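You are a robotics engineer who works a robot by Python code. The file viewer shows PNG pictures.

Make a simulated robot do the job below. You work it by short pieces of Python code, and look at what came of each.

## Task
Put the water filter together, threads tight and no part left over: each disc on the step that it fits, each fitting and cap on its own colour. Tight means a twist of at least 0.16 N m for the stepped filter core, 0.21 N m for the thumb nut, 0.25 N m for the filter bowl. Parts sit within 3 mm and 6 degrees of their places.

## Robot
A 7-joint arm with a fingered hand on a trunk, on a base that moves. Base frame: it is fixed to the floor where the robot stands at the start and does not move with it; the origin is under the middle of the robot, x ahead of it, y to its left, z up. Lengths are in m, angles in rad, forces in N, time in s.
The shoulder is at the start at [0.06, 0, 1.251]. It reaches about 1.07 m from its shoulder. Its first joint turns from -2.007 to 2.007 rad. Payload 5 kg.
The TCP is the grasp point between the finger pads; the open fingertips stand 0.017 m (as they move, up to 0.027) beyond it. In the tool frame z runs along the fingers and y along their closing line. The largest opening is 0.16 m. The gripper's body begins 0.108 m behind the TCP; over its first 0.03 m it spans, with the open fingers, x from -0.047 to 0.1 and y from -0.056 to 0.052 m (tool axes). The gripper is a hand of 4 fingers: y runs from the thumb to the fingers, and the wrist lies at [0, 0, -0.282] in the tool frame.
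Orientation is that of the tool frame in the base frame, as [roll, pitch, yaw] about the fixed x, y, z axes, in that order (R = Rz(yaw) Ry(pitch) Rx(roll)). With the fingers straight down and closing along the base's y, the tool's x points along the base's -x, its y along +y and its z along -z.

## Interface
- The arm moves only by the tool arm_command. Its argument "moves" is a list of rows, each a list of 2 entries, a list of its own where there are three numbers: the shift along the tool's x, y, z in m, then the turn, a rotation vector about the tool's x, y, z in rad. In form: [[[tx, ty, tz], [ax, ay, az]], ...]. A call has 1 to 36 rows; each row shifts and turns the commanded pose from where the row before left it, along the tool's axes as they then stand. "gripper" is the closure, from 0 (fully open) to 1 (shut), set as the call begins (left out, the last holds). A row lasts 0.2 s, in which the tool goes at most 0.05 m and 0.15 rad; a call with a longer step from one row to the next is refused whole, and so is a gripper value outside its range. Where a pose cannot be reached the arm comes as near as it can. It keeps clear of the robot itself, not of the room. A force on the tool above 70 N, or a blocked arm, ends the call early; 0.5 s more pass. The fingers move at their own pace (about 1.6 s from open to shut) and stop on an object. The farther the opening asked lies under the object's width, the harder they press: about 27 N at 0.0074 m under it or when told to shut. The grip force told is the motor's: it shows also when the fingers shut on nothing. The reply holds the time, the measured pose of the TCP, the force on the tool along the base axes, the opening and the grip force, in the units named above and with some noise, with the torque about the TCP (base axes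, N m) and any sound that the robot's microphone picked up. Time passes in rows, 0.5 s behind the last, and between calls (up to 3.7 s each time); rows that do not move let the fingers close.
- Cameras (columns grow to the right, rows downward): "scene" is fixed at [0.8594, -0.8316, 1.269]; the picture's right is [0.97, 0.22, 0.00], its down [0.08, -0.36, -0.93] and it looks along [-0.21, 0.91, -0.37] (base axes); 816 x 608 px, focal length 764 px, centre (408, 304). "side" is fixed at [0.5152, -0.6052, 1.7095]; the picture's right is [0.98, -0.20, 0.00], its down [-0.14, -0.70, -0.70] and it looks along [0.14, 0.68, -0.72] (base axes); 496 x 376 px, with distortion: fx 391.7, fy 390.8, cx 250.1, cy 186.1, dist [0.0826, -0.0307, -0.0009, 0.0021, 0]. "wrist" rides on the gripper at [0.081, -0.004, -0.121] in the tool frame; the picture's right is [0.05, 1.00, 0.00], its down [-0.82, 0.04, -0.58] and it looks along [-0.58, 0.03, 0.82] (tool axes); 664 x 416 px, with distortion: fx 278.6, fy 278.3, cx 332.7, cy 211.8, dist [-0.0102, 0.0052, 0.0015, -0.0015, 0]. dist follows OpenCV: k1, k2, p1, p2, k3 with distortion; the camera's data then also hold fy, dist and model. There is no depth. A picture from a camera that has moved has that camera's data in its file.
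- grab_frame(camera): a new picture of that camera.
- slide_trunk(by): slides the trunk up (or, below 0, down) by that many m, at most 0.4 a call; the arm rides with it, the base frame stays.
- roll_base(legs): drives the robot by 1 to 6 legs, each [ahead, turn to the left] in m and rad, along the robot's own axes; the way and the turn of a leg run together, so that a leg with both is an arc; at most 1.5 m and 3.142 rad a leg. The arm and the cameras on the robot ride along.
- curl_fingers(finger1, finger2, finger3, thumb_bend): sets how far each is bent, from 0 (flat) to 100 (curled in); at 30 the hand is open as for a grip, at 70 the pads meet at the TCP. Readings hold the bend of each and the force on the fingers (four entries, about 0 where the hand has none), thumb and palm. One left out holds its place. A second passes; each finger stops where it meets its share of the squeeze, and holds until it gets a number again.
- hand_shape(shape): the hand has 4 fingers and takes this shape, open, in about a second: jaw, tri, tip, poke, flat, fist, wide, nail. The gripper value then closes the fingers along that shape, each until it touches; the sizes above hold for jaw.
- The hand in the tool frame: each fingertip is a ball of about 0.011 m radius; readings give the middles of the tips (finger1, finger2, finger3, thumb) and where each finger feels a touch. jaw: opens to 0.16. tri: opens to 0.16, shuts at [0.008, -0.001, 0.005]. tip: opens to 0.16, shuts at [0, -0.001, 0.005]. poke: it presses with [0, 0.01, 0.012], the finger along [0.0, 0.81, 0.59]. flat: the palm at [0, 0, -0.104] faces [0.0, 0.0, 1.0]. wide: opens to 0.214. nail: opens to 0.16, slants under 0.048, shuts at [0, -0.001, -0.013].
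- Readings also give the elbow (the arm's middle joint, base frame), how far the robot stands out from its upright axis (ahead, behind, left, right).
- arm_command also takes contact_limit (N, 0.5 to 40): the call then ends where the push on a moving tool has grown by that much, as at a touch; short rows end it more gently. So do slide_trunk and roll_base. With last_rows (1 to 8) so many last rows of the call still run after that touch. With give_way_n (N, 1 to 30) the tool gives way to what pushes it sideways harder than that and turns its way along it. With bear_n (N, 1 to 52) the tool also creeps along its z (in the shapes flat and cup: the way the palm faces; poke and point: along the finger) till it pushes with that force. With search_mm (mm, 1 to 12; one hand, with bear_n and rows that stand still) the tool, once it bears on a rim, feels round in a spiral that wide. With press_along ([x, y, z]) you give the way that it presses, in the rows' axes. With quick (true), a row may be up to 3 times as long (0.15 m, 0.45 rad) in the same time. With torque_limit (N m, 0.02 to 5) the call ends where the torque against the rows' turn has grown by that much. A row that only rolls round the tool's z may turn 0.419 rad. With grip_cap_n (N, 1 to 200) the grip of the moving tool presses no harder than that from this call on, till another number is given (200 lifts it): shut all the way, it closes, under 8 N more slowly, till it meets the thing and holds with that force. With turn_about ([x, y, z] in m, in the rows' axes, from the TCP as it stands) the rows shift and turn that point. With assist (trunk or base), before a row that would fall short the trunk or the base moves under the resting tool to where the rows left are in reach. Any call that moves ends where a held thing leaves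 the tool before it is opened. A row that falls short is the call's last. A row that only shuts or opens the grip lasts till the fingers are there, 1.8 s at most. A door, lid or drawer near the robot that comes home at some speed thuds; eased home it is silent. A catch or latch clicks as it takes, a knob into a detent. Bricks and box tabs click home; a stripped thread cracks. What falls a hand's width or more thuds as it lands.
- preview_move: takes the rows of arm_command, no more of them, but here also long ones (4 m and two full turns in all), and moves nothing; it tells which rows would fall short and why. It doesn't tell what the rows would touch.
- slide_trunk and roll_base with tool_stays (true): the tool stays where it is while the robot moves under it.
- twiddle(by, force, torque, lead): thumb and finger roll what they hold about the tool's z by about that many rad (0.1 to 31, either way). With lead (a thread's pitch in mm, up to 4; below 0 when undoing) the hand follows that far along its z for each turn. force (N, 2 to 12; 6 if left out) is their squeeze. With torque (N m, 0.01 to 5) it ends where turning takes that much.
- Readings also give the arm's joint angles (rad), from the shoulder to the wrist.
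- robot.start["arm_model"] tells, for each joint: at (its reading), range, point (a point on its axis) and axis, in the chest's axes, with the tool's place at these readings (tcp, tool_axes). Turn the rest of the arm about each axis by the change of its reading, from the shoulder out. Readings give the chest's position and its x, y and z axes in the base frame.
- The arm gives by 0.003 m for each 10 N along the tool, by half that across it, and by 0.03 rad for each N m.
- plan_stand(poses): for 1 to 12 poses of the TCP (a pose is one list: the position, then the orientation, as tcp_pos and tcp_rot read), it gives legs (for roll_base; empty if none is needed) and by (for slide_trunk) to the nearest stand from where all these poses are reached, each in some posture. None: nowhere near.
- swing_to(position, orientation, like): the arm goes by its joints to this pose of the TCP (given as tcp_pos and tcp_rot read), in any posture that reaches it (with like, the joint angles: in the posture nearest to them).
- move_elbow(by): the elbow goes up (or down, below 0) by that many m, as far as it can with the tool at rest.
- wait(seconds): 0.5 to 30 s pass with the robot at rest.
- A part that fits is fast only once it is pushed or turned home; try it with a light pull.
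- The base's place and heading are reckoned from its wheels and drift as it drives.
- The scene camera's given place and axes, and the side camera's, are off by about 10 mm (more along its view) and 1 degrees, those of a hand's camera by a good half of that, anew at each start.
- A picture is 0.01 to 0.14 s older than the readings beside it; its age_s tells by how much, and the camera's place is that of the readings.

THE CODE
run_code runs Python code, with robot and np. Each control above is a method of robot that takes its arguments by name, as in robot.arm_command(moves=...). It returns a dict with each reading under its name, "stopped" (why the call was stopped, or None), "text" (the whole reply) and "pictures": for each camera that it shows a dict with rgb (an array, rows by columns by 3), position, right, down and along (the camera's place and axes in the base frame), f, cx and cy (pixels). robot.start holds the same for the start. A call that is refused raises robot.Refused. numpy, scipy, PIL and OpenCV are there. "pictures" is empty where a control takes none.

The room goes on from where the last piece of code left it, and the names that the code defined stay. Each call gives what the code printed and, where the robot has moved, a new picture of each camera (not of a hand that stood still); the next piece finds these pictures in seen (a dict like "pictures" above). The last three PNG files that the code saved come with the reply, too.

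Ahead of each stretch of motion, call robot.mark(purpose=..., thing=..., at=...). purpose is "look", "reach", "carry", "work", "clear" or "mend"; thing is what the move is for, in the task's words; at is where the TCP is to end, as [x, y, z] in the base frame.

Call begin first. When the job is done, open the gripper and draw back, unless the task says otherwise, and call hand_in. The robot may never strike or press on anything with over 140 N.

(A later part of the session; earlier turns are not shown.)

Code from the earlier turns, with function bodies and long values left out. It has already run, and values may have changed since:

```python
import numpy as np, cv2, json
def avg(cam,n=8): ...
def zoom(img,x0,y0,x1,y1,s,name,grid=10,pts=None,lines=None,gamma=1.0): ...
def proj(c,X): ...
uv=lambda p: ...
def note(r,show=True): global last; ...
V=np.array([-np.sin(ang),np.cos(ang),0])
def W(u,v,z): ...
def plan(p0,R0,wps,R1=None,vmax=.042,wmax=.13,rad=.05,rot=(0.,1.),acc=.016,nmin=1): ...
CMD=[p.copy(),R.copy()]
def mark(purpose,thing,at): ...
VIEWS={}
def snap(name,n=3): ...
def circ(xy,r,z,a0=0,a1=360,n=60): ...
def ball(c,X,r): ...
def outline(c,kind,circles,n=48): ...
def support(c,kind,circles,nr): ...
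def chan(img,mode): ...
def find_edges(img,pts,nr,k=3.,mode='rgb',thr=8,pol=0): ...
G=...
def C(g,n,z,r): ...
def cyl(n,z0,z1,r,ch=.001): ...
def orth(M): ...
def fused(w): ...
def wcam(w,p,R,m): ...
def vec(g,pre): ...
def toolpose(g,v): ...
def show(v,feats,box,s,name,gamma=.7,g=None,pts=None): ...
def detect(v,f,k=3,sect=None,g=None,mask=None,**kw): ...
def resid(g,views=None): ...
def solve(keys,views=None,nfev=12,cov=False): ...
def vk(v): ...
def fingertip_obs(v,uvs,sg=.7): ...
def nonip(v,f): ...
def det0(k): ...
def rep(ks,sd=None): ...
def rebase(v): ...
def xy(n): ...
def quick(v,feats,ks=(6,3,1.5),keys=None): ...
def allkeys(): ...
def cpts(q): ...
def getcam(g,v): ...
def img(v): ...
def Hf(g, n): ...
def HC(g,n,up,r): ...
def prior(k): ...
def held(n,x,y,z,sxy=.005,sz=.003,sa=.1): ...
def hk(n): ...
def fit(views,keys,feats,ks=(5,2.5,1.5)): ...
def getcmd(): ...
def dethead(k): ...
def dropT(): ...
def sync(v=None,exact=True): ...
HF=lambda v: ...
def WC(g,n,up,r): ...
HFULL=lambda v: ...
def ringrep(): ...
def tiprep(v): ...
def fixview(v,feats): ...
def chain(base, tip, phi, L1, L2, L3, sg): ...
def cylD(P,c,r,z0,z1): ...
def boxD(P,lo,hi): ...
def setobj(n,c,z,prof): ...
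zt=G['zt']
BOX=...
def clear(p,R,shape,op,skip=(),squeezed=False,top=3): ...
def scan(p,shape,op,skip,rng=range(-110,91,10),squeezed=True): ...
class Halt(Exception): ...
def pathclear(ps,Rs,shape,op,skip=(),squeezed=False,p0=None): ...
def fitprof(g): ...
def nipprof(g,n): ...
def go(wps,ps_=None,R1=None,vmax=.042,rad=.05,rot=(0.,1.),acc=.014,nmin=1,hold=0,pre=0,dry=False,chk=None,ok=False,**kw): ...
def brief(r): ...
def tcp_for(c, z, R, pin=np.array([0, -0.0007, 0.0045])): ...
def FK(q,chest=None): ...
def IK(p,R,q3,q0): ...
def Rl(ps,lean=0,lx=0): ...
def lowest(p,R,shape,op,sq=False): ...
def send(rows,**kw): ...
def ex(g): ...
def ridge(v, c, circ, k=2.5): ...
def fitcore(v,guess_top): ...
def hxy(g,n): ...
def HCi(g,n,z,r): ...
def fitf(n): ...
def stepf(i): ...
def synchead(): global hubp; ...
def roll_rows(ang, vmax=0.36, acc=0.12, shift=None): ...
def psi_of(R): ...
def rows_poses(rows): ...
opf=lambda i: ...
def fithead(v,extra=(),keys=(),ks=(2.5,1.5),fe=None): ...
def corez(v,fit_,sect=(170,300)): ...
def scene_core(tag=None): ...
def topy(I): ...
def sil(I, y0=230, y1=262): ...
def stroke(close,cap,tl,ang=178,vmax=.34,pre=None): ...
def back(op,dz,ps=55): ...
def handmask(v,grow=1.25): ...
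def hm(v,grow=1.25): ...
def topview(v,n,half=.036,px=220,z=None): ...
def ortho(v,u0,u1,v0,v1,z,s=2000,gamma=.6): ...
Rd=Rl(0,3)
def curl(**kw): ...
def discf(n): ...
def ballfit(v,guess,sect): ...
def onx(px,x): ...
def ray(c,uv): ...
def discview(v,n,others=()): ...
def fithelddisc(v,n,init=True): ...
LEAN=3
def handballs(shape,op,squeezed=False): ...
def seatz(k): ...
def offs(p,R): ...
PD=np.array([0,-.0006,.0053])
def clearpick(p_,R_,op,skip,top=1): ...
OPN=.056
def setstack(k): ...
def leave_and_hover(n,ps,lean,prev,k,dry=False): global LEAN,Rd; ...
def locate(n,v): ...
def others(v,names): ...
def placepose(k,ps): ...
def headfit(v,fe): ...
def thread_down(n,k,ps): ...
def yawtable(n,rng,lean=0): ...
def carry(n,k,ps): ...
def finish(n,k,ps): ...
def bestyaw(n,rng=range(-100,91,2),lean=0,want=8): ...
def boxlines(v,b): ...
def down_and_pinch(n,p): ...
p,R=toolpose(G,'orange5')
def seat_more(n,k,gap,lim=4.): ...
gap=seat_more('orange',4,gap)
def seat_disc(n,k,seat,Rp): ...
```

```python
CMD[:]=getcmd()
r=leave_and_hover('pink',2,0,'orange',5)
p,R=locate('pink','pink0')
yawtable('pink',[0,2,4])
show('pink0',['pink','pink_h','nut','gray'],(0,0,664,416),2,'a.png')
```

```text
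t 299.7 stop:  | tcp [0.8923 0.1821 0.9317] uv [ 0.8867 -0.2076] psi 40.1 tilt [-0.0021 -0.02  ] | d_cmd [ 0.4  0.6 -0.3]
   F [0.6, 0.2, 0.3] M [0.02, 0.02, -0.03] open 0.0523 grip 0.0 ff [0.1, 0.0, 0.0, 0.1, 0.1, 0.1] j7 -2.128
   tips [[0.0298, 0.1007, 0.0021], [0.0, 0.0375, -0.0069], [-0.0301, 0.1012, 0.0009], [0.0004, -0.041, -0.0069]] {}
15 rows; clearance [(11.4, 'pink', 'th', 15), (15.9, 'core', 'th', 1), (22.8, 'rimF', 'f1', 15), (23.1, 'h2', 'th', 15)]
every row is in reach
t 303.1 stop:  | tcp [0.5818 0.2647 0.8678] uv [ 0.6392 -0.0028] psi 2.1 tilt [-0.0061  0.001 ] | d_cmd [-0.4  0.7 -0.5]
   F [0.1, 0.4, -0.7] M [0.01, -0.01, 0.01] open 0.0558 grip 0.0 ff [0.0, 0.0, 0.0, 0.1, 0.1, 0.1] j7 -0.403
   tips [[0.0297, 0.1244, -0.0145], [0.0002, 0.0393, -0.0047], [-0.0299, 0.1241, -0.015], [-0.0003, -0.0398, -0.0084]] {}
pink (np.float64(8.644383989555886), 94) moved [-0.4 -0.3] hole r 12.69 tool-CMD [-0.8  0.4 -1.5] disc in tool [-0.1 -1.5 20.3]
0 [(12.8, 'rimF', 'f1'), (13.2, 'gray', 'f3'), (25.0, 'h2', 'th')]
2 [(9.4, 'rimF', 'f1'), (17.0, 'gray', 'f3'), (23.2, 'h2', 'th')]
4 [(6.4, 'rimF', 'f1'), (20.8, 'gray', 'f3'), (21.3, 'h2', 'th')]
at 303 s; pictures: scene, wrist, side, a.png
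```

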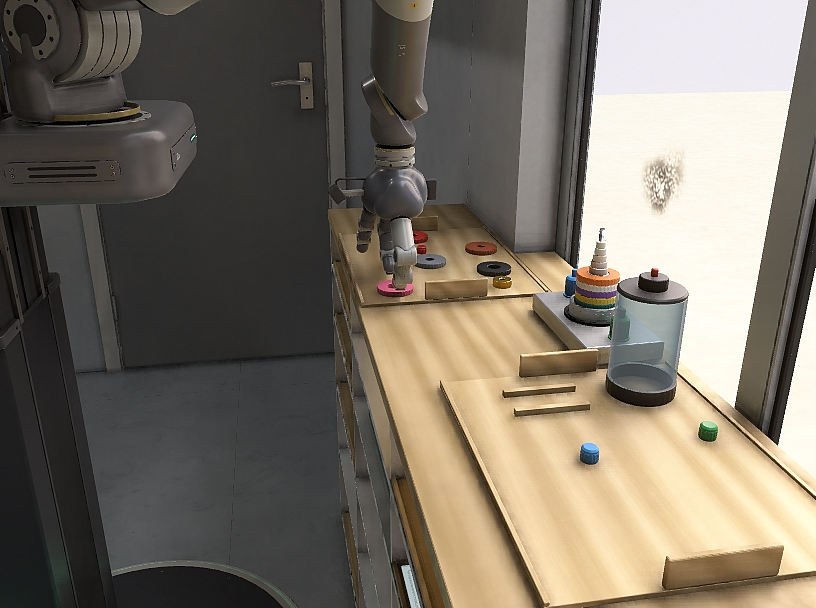

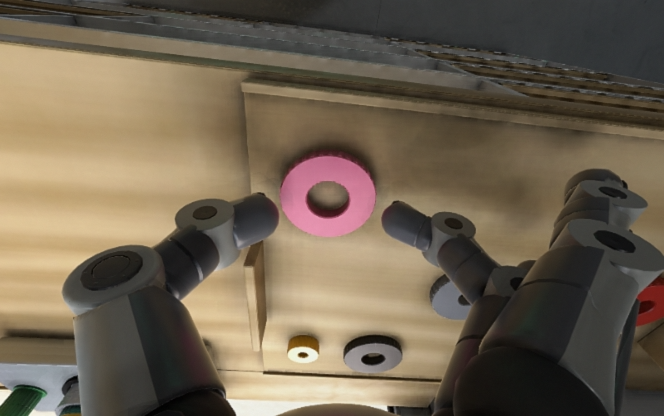

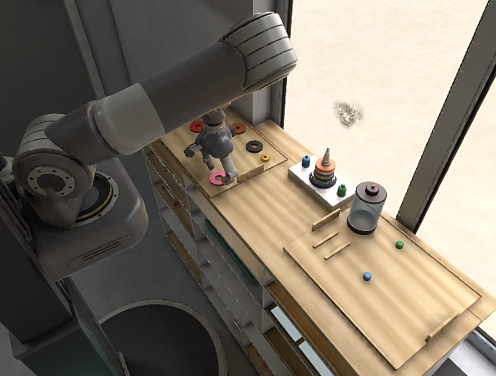

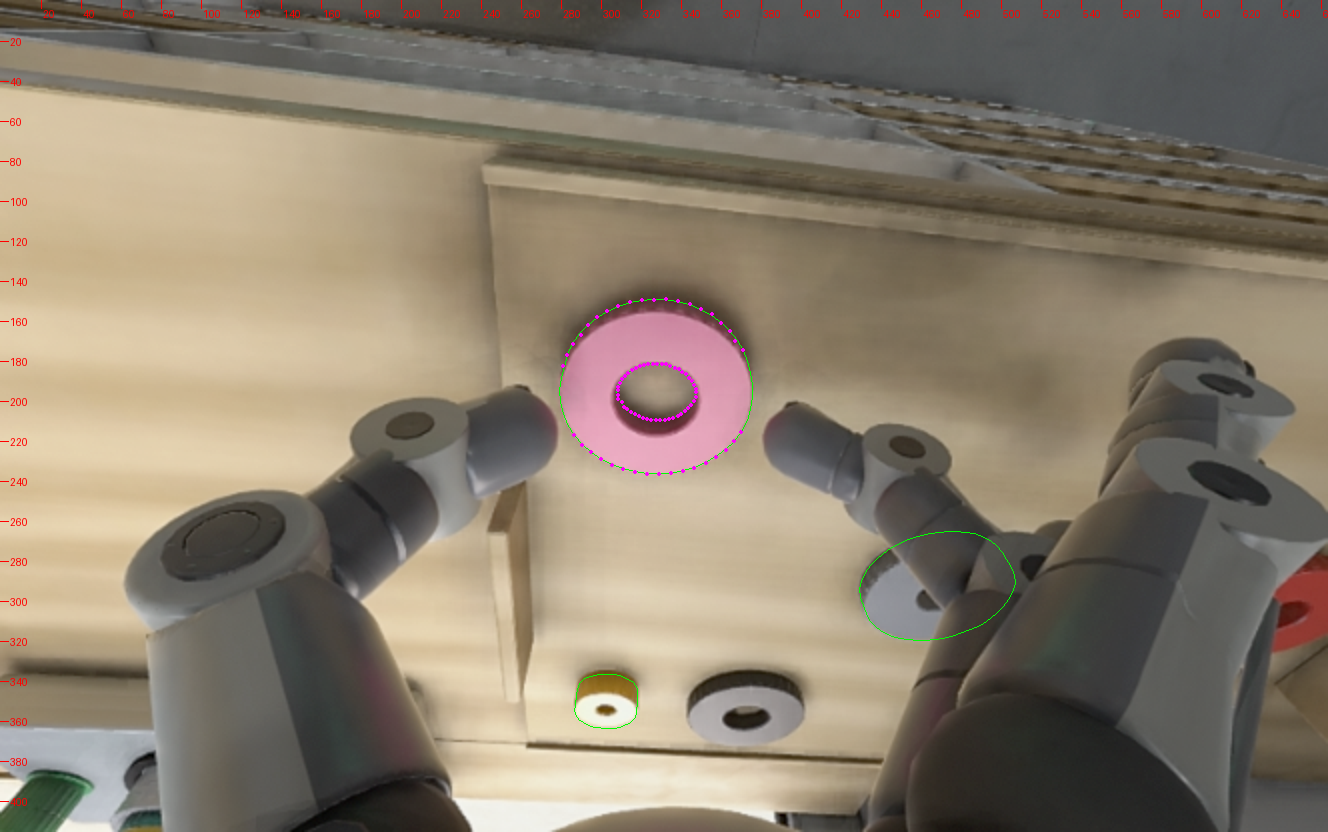

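```python
gap=finish('pink',5,36)
q,_=avg('scene',6); zoom(q['rgb'],540,210,670,340,7,'b.png');
```

```text
t 305.1 stop: stopped in row 6: the force on the tool changed by as much as was asked; the commanded pos | tcp [0.5829 0.2635 0.8537] uv [ 0.6397 -0.0043] psi 2.1 tilt [-0.0034  0.0001] | d_cmd [ 1.1 -0.2  3.9]
   F [0.8, 0.3, 1.8] M [-0.06, 0.0, 0.04] open 0.0561 grip 0.1 ff [0.0, 0.0, 0.0, 0.0, 1.7, 0.0] j7 -0.379
   tips [[0.0297, 0.1244, -0.0145], [0.0002, 0.0393, -0.0047], [-0.0299, 0.1241, -0.015], [-0.0003, -0.0398, -0.0084]] {'touch': [None, None, None, [-0.0033, -0.0365, 0.0071]]}
(np.float64(11.436671719949286), 73) tool-CMD [-1.3  0.3 -1.3] disc in tool [-0.1 -0.7  5.9]
t 306.5 stop:  | tcp [0.5813 0.2633 0.8506] uv [ 0.6381 -0.0038] psi 2.0 tilt [-0.0052  0.0037] | d_cmd [-1.2  0.1  1.3]
   F [0.8, 0.0, 1.8] M [0.13, 0.07, 0.03] open 0.052 grip 5.1 ff [0.7, 3.1, 0.7, 0.0, 2.7, 0.0] j7 -0.374
   tips [[0.0295, 0.1107, -0.0041], [-0.0002, 0.0348, -0.0086], [-0.0293, 0.1116, -0.0049], [-0.0006, -0.0366, -0.0108]] {'mean force': [0.6, 0.4, 2.79], 'touch': [[0.0302, 0.1104, 0.0053], [-0.0003, 0.0282, -0.0038], [-0.0307, 0.1112, 0.0039], [-0.0007, -0.0288, -0.0048]]}
16 rows [(21.1, 'gray', 'f3', 1), (22.8, 'core', 'th', 11), (24.0, 'h2', 'th', 1), (28.1, 'pane', 'body', 13)] every row is in reach
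t 310.1 stop:  | tcp [0.8924 0.182  1.0059] uv [ 0.8868 -0.2077] psi 36.2 tilt [-0.0079  0.0055] | d_cmd [ 0.7  0.1 -1.8]
   F [-0.2, 0.0, -0.6] M [0.0, -0.01, 0.01] open 0.0501 grip 9.2 ff [0.0, 5.5, 0.0, 0.0, 5.4, 0.0] j7 -2.136
   tips [[0.0305, 0.0948, 0.0039], [-0.0002, 0.0337, -0.0102], [-0.0297, 0.093, 0.004], [0.0006, -0.0362, -0.0121]] {'touch': [None, [-0.0045, 0.0288, 0.0015], None, [0.0033, -0.0281, 0.0]]}
held (np.float64(19.680245439714778), 84) {'x': (np.float64(-1.03), np.float64(0.19)), 'y': (np.float64(-0.67), np.float64(0.09)), 'z': (np.float64(6.1), np.float64(0.26)), 'a': (np.float64(-10.54), np.float64(11.76)), 'b': (np.float64(-29.93), np.float64(8.32))}
pink3 (np.float64(13.885665162888845), 109) head moved [np.float64(0.26), np.float64(-0.08), np.float64(0.48)] tool-CMD [-0.4  0.6 -1.6]
hub uv 0.8866955025462404 -0.20826566840949803 ang -0.008018506235313421 core_z 0.0
   disc-hub xy [-0.17  1.55] bottom above plate 132.1 tilt [-4. 38.]
5 rows; clearance [(15.5, 'core', 'th', 5), (20.5, 'stack', 'f2', 5), (27.9, 'pane', 'body', 2), (36.9, 'bfit', 'f3', 5)]
every row is in reach
t 311.5 stop:  | tcp [0.8913 0.18   0.951 ] uv [ 0.8849 -0.2091] psi 36.1 tilt [-0.0044 -0.0193] | d_cmd [-0.2 -1.1  1.6]
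   F [-0.6, -0.4, -1.6] M [-0.04, -0.03, -0.05] open 0.0501 grip 9.1 ff [0.0, 5.4, 0.1, 0.0, 5.4, 0.1] j7 -2.07
   tips [[0.0305, 0.0948, 0.0039], [-0.0002, 0.0337, -0.0102], [-0.0297, 0.093, 0.004], [0.0006, -0.0362, -0.0121]] {'touch': [None, [-0.0043, 0.0278, 0.0006], None, [0.0027, -0.0285, -0.0005]]}
pink4 (np.float64(10.165237979352089), 74) tool-CMD [-0.28  0.33 -0.36] hub in tool [-0.77 -1.12 -0.01] {}
   disc-hub xy [-0.29  0.33] bottom above plate 74.9 tilt [ 2. 12.]
t 313.3 stop: stopped in row 5: the force on the tool changed by as much as was asked; the commanded pos | tcp [0.8929 0.1806 0.9396] uv [ 0.8866 -0.2092] psi 36.1 tilt [-0.0034 -0.0176] | d_cmd [ 1.4 -0.5  4. ]
   F [0.7, 0.3, 1.6] M [-0.06, 0.02, -0.01] open 0.0498 grip 9.0 ff [0.0, 6.8, 0.1, 0.1, 6.0, 0.0] j7 -2.063
   tips [[0.0305, 0.0948, 0.0039], [-0.0002, 0.0337, -0.0102], [-0.0297, 0.093, 0.004], [0.0006, -0.0362, -0.0121]] {'touch': [None, [-0.0012, 0.0278, 0.0004], None, [0.0012, -0.0282, 0.0004]]}
pink5 (np.float64(7.63492115788411), 73) tool-CMD [-0.75  0.09 -2.06] hub in tool [-0.9   0.04 -0.02] {}
   disc-hub xy [ 0.65 -0.35] bottom above plate 63.5 tilt [ 1. 13.]
   gap to seat 0.7
at 313 s; pictures: scene, wrist, side, a.png, b.png
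```

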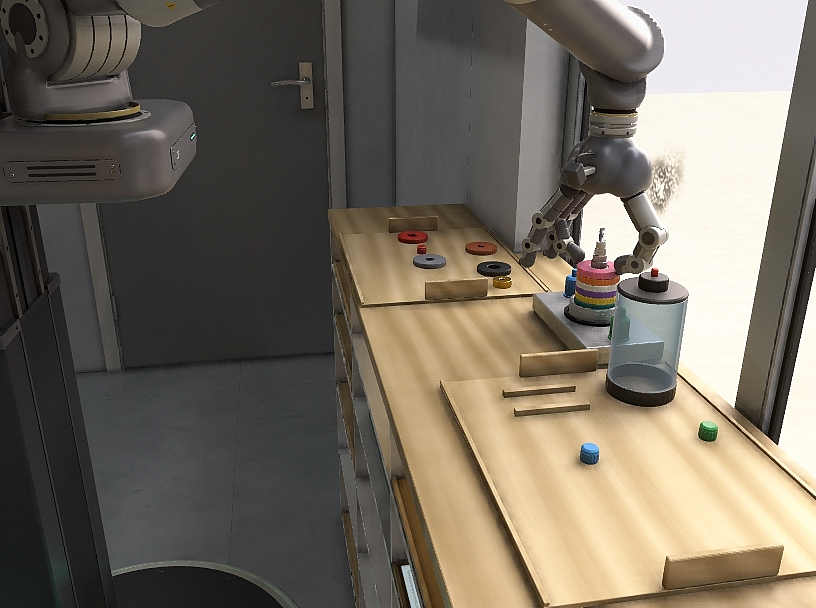

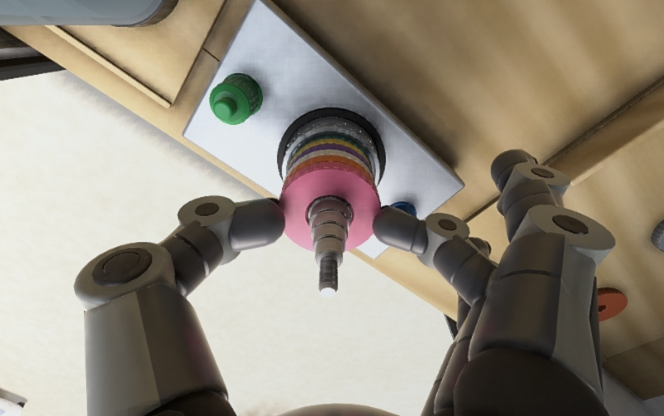

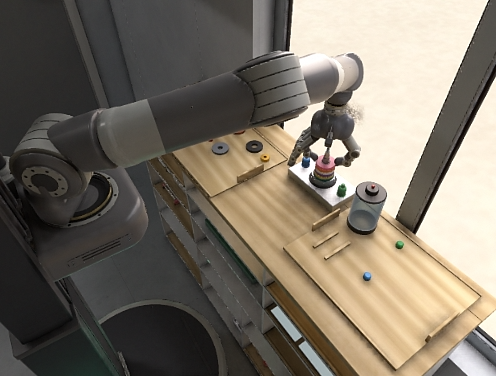

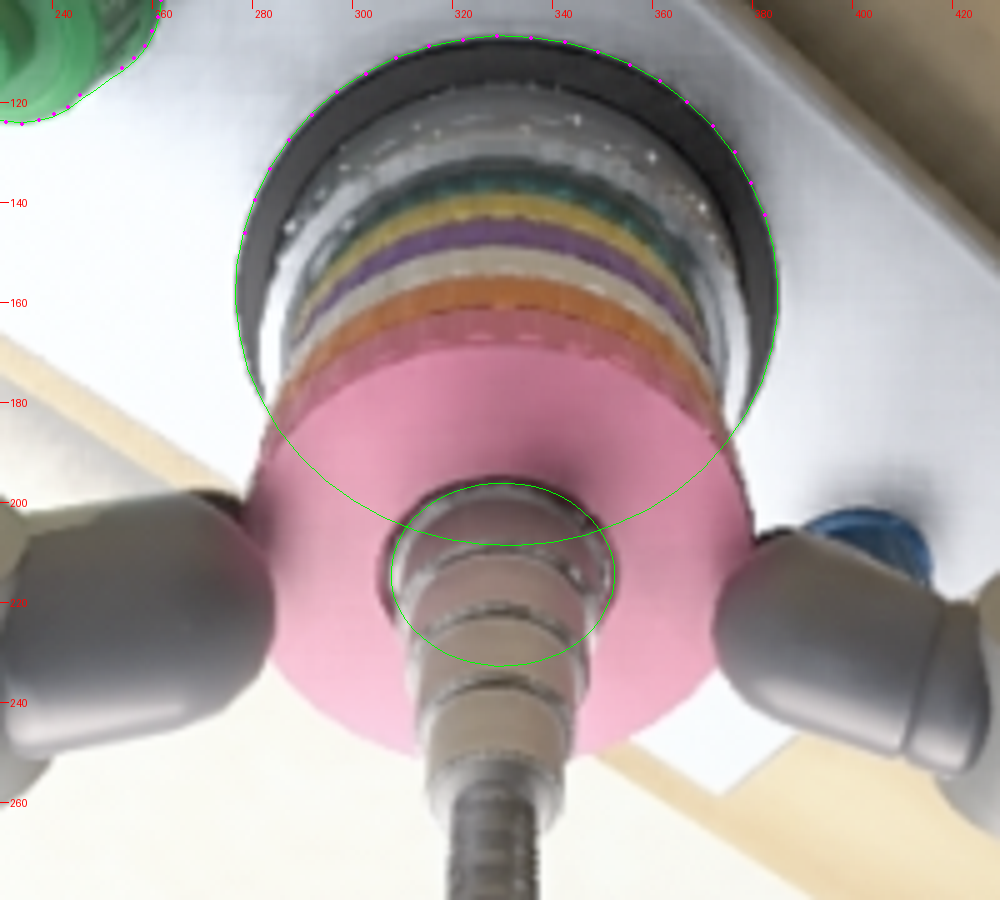

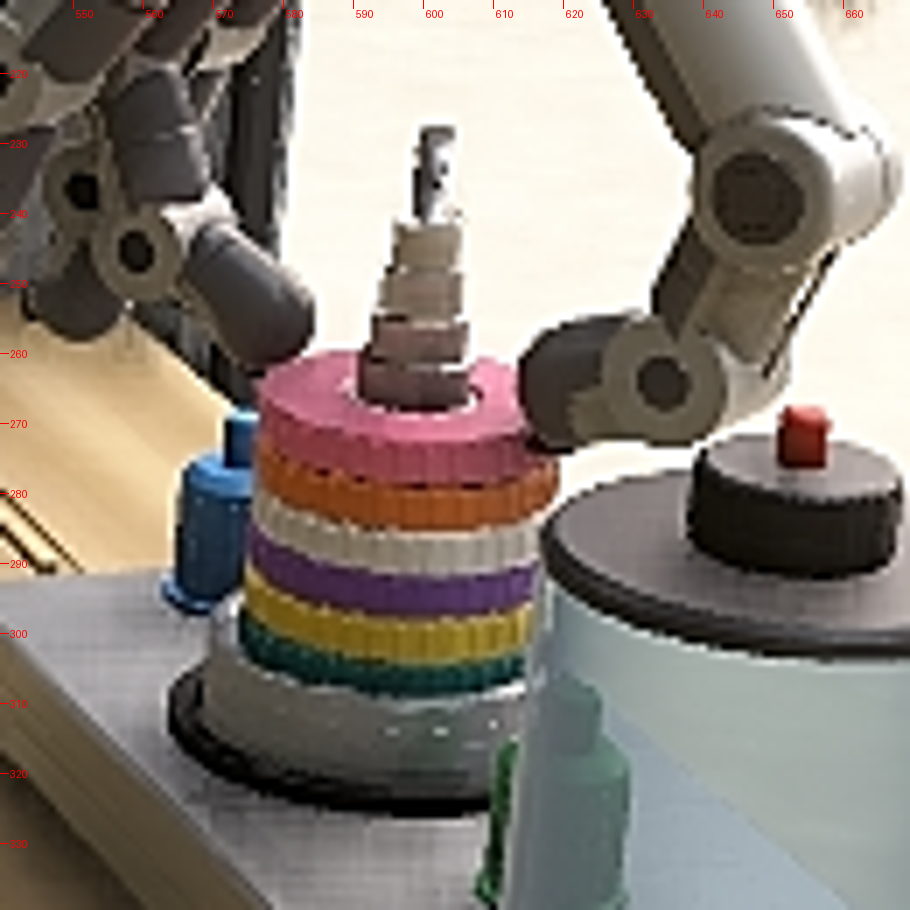

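```python
ps=bestyaw('black'); yawtable('black',range(-110,110,6))
```

```text
black (-70, [(2.9, 'rimB', 'f2'), (3.7, 'wall', 'f1')])
-110 [(2.9, 'rimB', 'f2'), (13.3, 'wall', 'cam'), (20.3, 'pane', 'f1')]
-104 [(2.2, 'rimB', 'f2'), (19.5, 'pane', 'f1'), (23.1, 'wall', 'cam')]
-98 [(1.7, 'rimB', 'f2'), (20.1, 'pane', 'f1'), (28.2, 'gray', 'th')]
-92 [(1.5, 'rimB', 'f2'), (22.1, 'pane', 'f1'), (32.1, 'gray', 'th')]
-86 [(1.6, 'rimB', 'f2'), (21.3, 'pane', 'f3'), (35.8, 'wall', 'f1')]
-80 [(1.8, 'rimB', 'f2'), (19.7, 'pane', 'f3'), (23.4, 'wall', 'f1')]
-74 [(2.4, 'rimB', 'f2'), (11.4, 'wall', 'f1'), (19.6, 'pane', 'f3')]
-68 [(0.1, 'wall', 'f1'), (3.2, 'rimB', 'f2'), (20.9, 'pane', 'f3')]
-62 [(-10.4, 'wall', 'f1'), (4.1, 'rimB', 'f2'), (23.6, 'pane', 'f3')]
-56 [(-20.0, 'wall', 'f1'), (5.5, 'rimB', 'f2'), (22.4, 'nut', 'th')]
-50 [(-19.5, 'wall', 'f1'), (7.2, 'rimB', 'f2'), (17.9, 'nut', 'th')]
-44 [(-8.3, 'wall', 'f1'), (3.3, 'rimB', 'f1'), (10.2, 'brown', 'f1')]
-38 [(-5.2, 'wall', 'f3'), (-1.7, 'brown', 'f1'), (2.3, 'rimB', 'f1')]
-32 [(-15.2, 'wall', 'f3'), (-9.0, 'brown', 'f1'), (4.2, 'nut', 'th')]
-26 [(-24.3, 'wall', 'f3'), (-9.0, 'brown', 'f1'), (0.6, 'nut', 'th')]
-20 [(-14.1, 'wall', 'f3'), (-9.0, 'brown', 'f1'), (-1.8, 'nut', 'th')]
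-14 [(-9.0, 'brown', 'f1'), (-3.0, 'nut', 'th'), (-2.6, 'wall', 'f3')]
-8 [(-9.0, 'brown', 'f1'), (-3.1, 'nut', 'th'), (3.1, 'rimB', 'f3')]
-2 [(-9.0, 'brown', 'f3'), (-3.2, 'nut', 'th'), (10.8, 'rimB', 'f3')]
4 [(-9.0, 'brown', 'f3'), (-2.5, 'nut', 'th'), (22.2, 'rimB', 'f3')]
10 [(-9.0, 'brown', 'f3'), (-0.5, 'nut', 'th'), (28.6, 'gray', 'f1')]
16 [(-9.0, 'brown', 'f3'), (2.6, 'nut', 'th'), (16.8, 'gray', 'f1')]
22 [(-9.0, 'brown', 'f3'), (4.9, 'gray', 'f1'), (6.7, 'nut', 'th')]
28 [(-6.8, 'gray', 'f1'), (-4.3, 'brown', 'f3'), (11.3, 'nut', 'th')]
34 [(-9.0, 'gray', 'f1'), (7.5, 'brown', 'f3'), (13.3, 'rimB', 'th')]
40 [(-9.0, 'gray', 'f1'), (10.2, 'rimB', 'th'), (19.4, 'brown', 'f3')]
46 [(-9.0, 'gray', 'f1'), (7.6, 'rimB', 'th'), (17.6, 'rcap', 'f3')]
52 [(-9.0, 'gray', 'f1'), (5.5, 'rimB', 'th'), (13.1, 'rcap', 'f3')]
58 [(-9.0, 'gray', 'f1'), (3.9, 'rimB', 'th'), (15.2, 'rcap', 'f3')]
64 [(-9.0, 'gray', 'f3'), (2.6, 'rimB', 'th'), (22.8, 'rcap', 'f3')]
70 [(-9.0, 'gray', 'f3'), (1.7, 'rimB', 'th'), (33.6, 'rcap', 'f3')]
76 [(-9.0, 'gray', 'f3'), (1.2, 'rimB', 'th'), (45.6, 'nut', 'th')]
82 [(-9.0, 'gray', 'f3'), (0.8, 'rimB', 'th'), (47.2, 'wall', 'body')]
88 [(-9.0, 'gray', 'f3'), (0.7, 'rimB', 'th'), (44.8, 'wall', 'body')]
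94 [(0.7, 'rimB', 'th'), (1.5, 'gray', 'f3'), (43.0, 'wall', 'body')]
100 [(0.9, 'rimB', 'th'), (13.4, 'gray', 'f3'), (40.3, 'h2', 'f1')]
106 [(1.3, 'rimB', 'th'), (25.3, 'gray', 'f3'), (28.3, 'h2', 'f1')]
at 313 s; pictures: none, as the robot has not moved
```

```python
yawtable('black',range(100,140,3)); print(); yawtable('black',range(20,32,1))
print(OPN,PD)
print(last['joints'] if 'joints' in last else [k for k in last])
```

```text
100 [(0.9, 'rimB', 'th'), (13.4, 'gray', 'f3'), (40.3, 'h2', 'f1')]
103 [(1.1, 'rimB', 'th'), (19.4, 'gray', 'f3'), (34.2, 'h2', 'f1')]
106 [(1.3, 'rimB', 'th'), (25.3, 'gray', 'f3'), (28.3, 'h2', 'f1')]
109 [(1.6, 'rimB', 'th'), (22.5, 'h2', 'f1'), (31.2, 'gray', 'f3')]
112 [(1.9, 'rimB', 'th'), (17.0, 'h2', 'f1'), (36.0, 'nut', 'f2')]
115 [(2.4, 'rimB', 'th'), (11.6, 'h2', 'f1'), (34.0, 'nut', 'f2')]
118 [(3.0, 'rimB', 'th'), (6.5, 'h2', 'f1'), (31.9, 'nut', 'f2')]
121 [(1.6, 'h2', 'f1'), (3.6, 'rimB', 'th'), (28.9, 'wall', 'th')]
124 [(-3.1, 'h2', 'f1'), (4.4, 'rimB', 'th'), (26.0, 'wall', 'th')]
127 [(-7.5, 'h2', 'f1'), (5.3, 'rimB', 'th'), (23.5, 'wall', 'th')]
130 [(-11.6, 'h2', 'f1'), (6.2, 'rimB', 'th'), (21.3, 'wall', 'th')]
133 [(-13.5, 'h2', 'f1'), (7.2, 'rimB', 'th'), (19.7, 'wall', 'th')]
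136 [(-14.1, 'h2', 'f1'), (8.4, 'rimB', 'th'), (17.4, 'nut', 'f2')]
139 [(-13.2, 'h2', 'f1'), (9.8, 'rimB', 'th'), (14.9, 'nut', 'f2')]

20 [(-9.0, 'brown', 'f3'), (5.3, 'nut', 'th'), (8.9, 'gray', 'f1')]
21 [(-9.0, 'brown', 'f3'), (6.0, 'nut', 'th'), (6.9, 'gray', 'f1')]
22 [(-9.0, 'brown', 'f3'), (4.9, 'gray', 'f1'), (6.7, 'nut', 'th')]
23 [(-9.0, 'brown', 'f3'), (2.9, 'gray', 'f1'), (7.4, 'nut', 'th')]
24 [(-9.0, 'brown', 'f3'), (0.9, 'gray', 'f1'), (8.2, 'nut', 'th')]
25 [(-9.0, 'brown', 'f3'), (-1.1, 'gray', 'f1'), (8.9, 'nut', 'th')]
26 [(-7.9, 'brown', 'f3'), (-3.0, 'gray', 'f1'), (9.7, 'nut', 'th')]
27 [(-6.2, 'brown', 'f3'), (-5.0, 'gray', 'f1'), (10.5, 'nut', 'th')]
28 [(-6.8, 'gray', 'f1'), (-4.3, 'brown', 'f3'), (11.3, 'nut', 'th')]
29 [(-8.4, 'gray', 'f1'), (-2.4, 'brown', 'f3'), (12.1, 'nut', 'th')]
30 [(-9.0, 'gray', 'f1'), (-0.4, 'brown', 'f3'), (12.9, 'nut', 'th')]
31 [(-9.0, 'gray', 'f1'), (1.6, 'brown', 'f3'), (13.6, 'nut', 'th')]
0.056 [ 0.     -0.0006  0.0053]
['stopped', 'text', 'clock', 'tcp_pos', 'tcp_rot', 'contact_force', 'moment', 'opening', 'grasp_force', 'shape', 'bend', 'finger forces', 'fingertips', 'touch', 'joint angles', 'elbow', "joints allow a turn about the tool's z of", 'trunk travel left (down, up)', 'robot x, y, heading', 'stands out', 'chest position', 'chest axes', 'stopped in row 5', 'pictures']
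at 313 s; pictures: none, as the robot has not moved
```

```python
print(list(VIEWS)[-25:])
def rimlines(v,u0,u1,h,vr=(-.05,.25)):
    c=getcam(G,v); L=[]
    for u,z in((u0,zt),(u0,zt+h),(u1,zt+h)):
        P=np.array([W(u,vv,z) for vv in np.linspace(*vr,30)]); L.append(proj(c,P))
    return L
zoom(img('pink1'),230,330,450,416,6,'a.png',lines=rimlines('pink1',.874,.882,.005,(-.05,.04)),gamma=.8)
zoom(img('orange1'),90,190,380,416,4,'b.png',lines=rimlines('orange1',.874,.882,.005,(-.05,.0)),gamma=.8);
```

```text
['yellow2', 'yellow3', 'yellow4', 'yellow5', 'purple0', 'purple1', 'purple3', 'purple4', 'purple5', 'white0', 'white1', 'white3', 'white4', 'white5', 'orange0', 'orange1', 'orange3', 'orange4', 'orange5', 'orange6', 'pink0', 'pink1', 'pink3', 'pink4', 'pink5']
at 313 s; pictures: a.png, b.png
```

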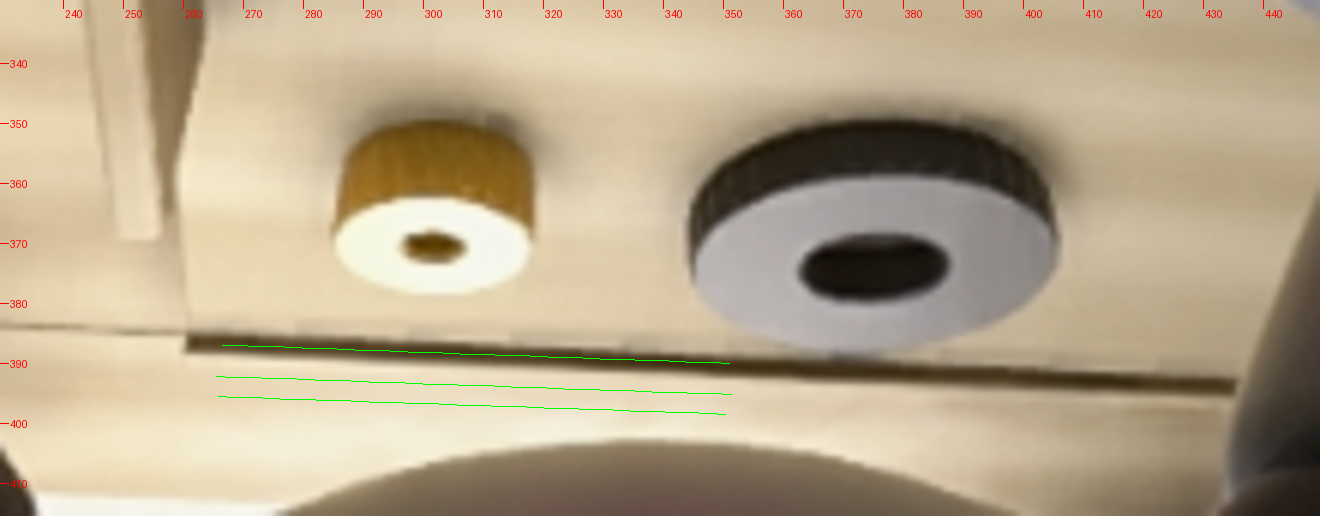

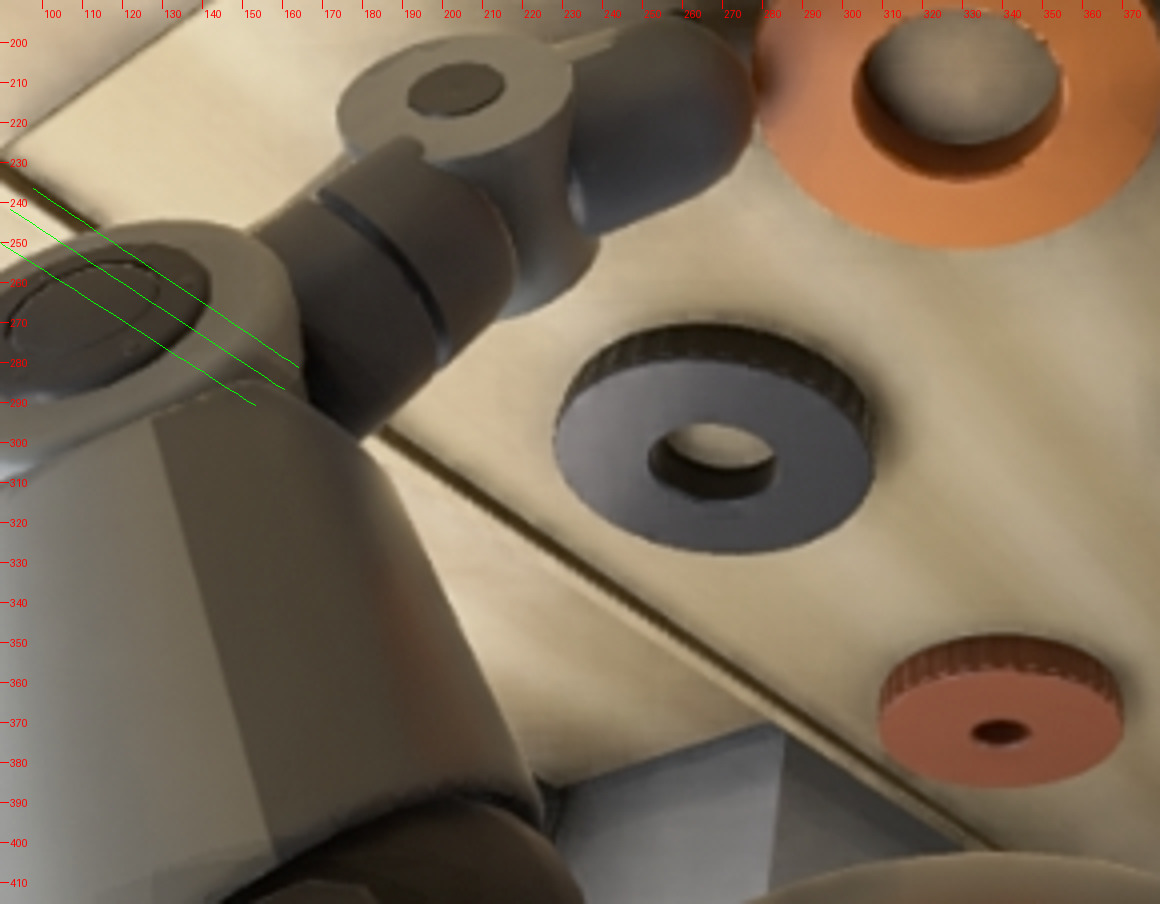

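```python
BOX['rimB']=((.871,-.055,0),(.879,.33,zt+.0032))
yawtable('black',[107,110,113,116])
CMD[:]=getcmd()
leave_and_hover('black',113,0,'pink',6,dry=True)
```

```text
107 [(1.1, 'rimB', 'th'), (26.3, 'h2', 'f1'), (27.3, 'gray', 'f3')]
110 [(1.4, 'rimB', 'th'), (20.6, 'h2', 'f1'), (33.1, 'gray', 'f3')]
113 [(1.8, 'rimB', 'th'), (15.2, 'h2', 'f1'), (35.3, 'nut', 'f2')]
116 [(2.2, 'rimB', 'th'), (9.9, 'h2', 'f1'), (33.3, 'nut', 'f2')]
22 rows; clearance [(11.4, 'black', 'th', 22), (15.6, 'h2', 'f1', 22), (15.8, 'rimB', 'th', 22), (16.9, 'core', 'th', 1)]
every row is in reach
at 313 s; pictures: scene, wrist, side
```

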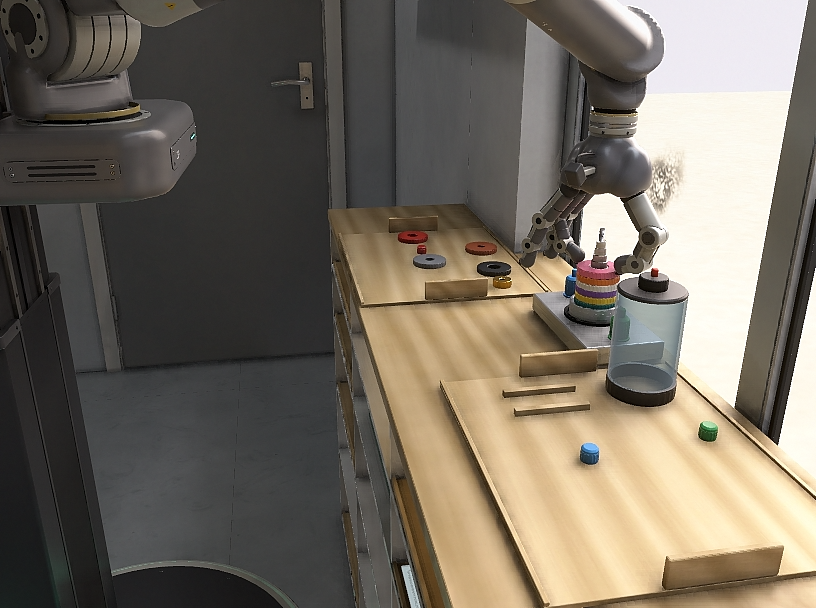

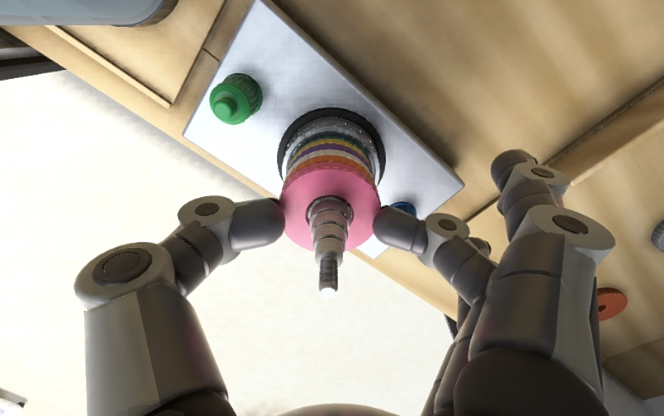

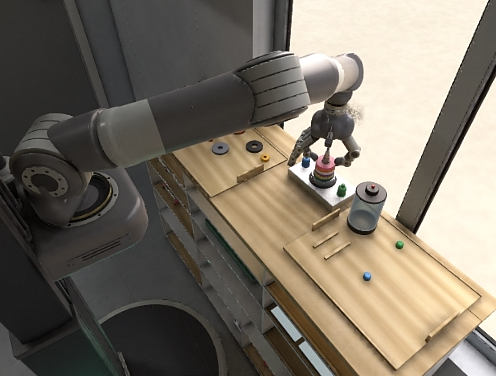

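```python
def leave_and_hover(n,ps,lean,prev,k,dry=False,rot=(.25,.8)):
    global Rd,LEAN
    LEAN=lean; Rd=Rl(ps,lean); pd=tcp_for(xy(n),zt,Rd,PD); hov=pd+[0,0,.0165]
    setstack(k); up=np.r_[CMD[0][:2],1.025]; u,v=np.ravel(uv(pd))[:2]
    mid=W(min(.8,u+.03),min(-.04,v-.03),1.02 if v>.05 else 1.01)
    wp=[up,mid,hov+[0,0,.055]-.012*V*(v>.05),hov] if v>.1 else [up,(up+hov)/2*[1,1,0]+[0,0,1.02],hov+[0,0,.06],hov]
    a=dict(R1=Rd,rot=rot,rad=.035,vmax=.042,acc=.011)
    if dry: return go(wp,dry=True,chk=('nail2',OPN,['stack','collar'],False),**a)
    mark('clear',prev+' disc',up)
    send([[list(CMD[1].T@np.array([0,0,.002])),[0,0,0]]]*2,gripper=1-OPN/.16)
    if max(last['finger forces'])>1.5: raise Halt('still touching')
    mark('reach',n+' disc',pd)
    return go(wp,chk=('nail2',OPN,['stack','collar'],False),**a)
leave_and_hover('black',114,0,'pink',6,dry=True,rot=(.12,.92))
r=leave_and_hover('black',114,0,'pink',6,rot=(.12,.92))
p,R=locate('black','black0')
yawtable('black',[112,114,116])
show('black0',['black','black_h','nut','gray','brown'],(0,0,664,416),2,'a.png')
zoom(img('black0'),150,60,450,300,4,'b.png',lines=rimlines('black0',.871,.879,.0032,(-.05,.15)),gamma=.8);
```

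```text
16 rows; clearance [(11.4, 'black', 'th', 16), (13.8, 'h2', 'f1', 16), (15.9, 'rimB', 'th', 16), (17.1, 'core', 'th', 1)]
every row is in reach
t 314.2 stop:  | tcp [0.8918 0.1813 0.9417] uv [ 0.8859 -0.2081] psi 36.1 tilt [-0.0034 -0.0176] | d_cmd [-0.1  0.7 -0.6]
   F [0.1, 0.6, 0.6] M [0.03, 0.03, 0.0] open 0.0534 grip 0.0 ff [0.0, 0.0, 0.0, 0.1, 0.0, 0.1] j7 -2.063
   tips [[0.0299, 0.1031, 0.0004], [-0.0007, 0.0358, -0.0062], [-0.0304, 0.1017, 0.001], [0.0, -0.0382, -0.0087]] {}
16 rows; clearance [(11.4, 'black', 'th', 16), (13.8, 'h2', 'f1', 16), (15.9, 'rimB', 'th', 16), (17.6, 'core', 'th', 1)]
every row is in reach
t 317.9 stop:  | tcp [0.7242 0.3932 0.8683] uv [0.8223 0.0544] psi 114.1 tilt [ 0.0019 -0.0024] | d_cmd [0.3 0.4 0. ]
   F [-1.5, -0.6, -0.4] M [0.01, 0.02, 0.02] open 0.0555 grip 0.1 ff [0.1, 0.0, 0.0, 0.1, 0.0, 0.0] j7 -2.845
   tips [[0.0297, 0.1245, -0.016], [-0.0001, 0.0382, -0.0065], [-0.0301, 0.1252, -0.0156], [0.0, -0.0413, -0.0078]] {}
black (np.float64(3.3189396424250304), 93) moved [-0.1  1.2] hole r 11.55 tool-CMD [-0.8  0.5 -0.4] disc in tool [ 0.  -1.5 21.4]
112 [(1.4, 'rimB', 'th'), (18.1, 'h2', 'f1'), (35.8, 'gray', 'f3')]
114 [(1.7, 'rimB', 'th'), (14.5, 'h2', 'f1'), (35.5, 'nut', 'f2')]
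116 [(2.0, 'rimB', 'th'), (11.0, 'h2', 'f1'), (33.2, 'wall', 'th')]
at 318 s; pictures: scene, wrist, side, a.png, b.png
```

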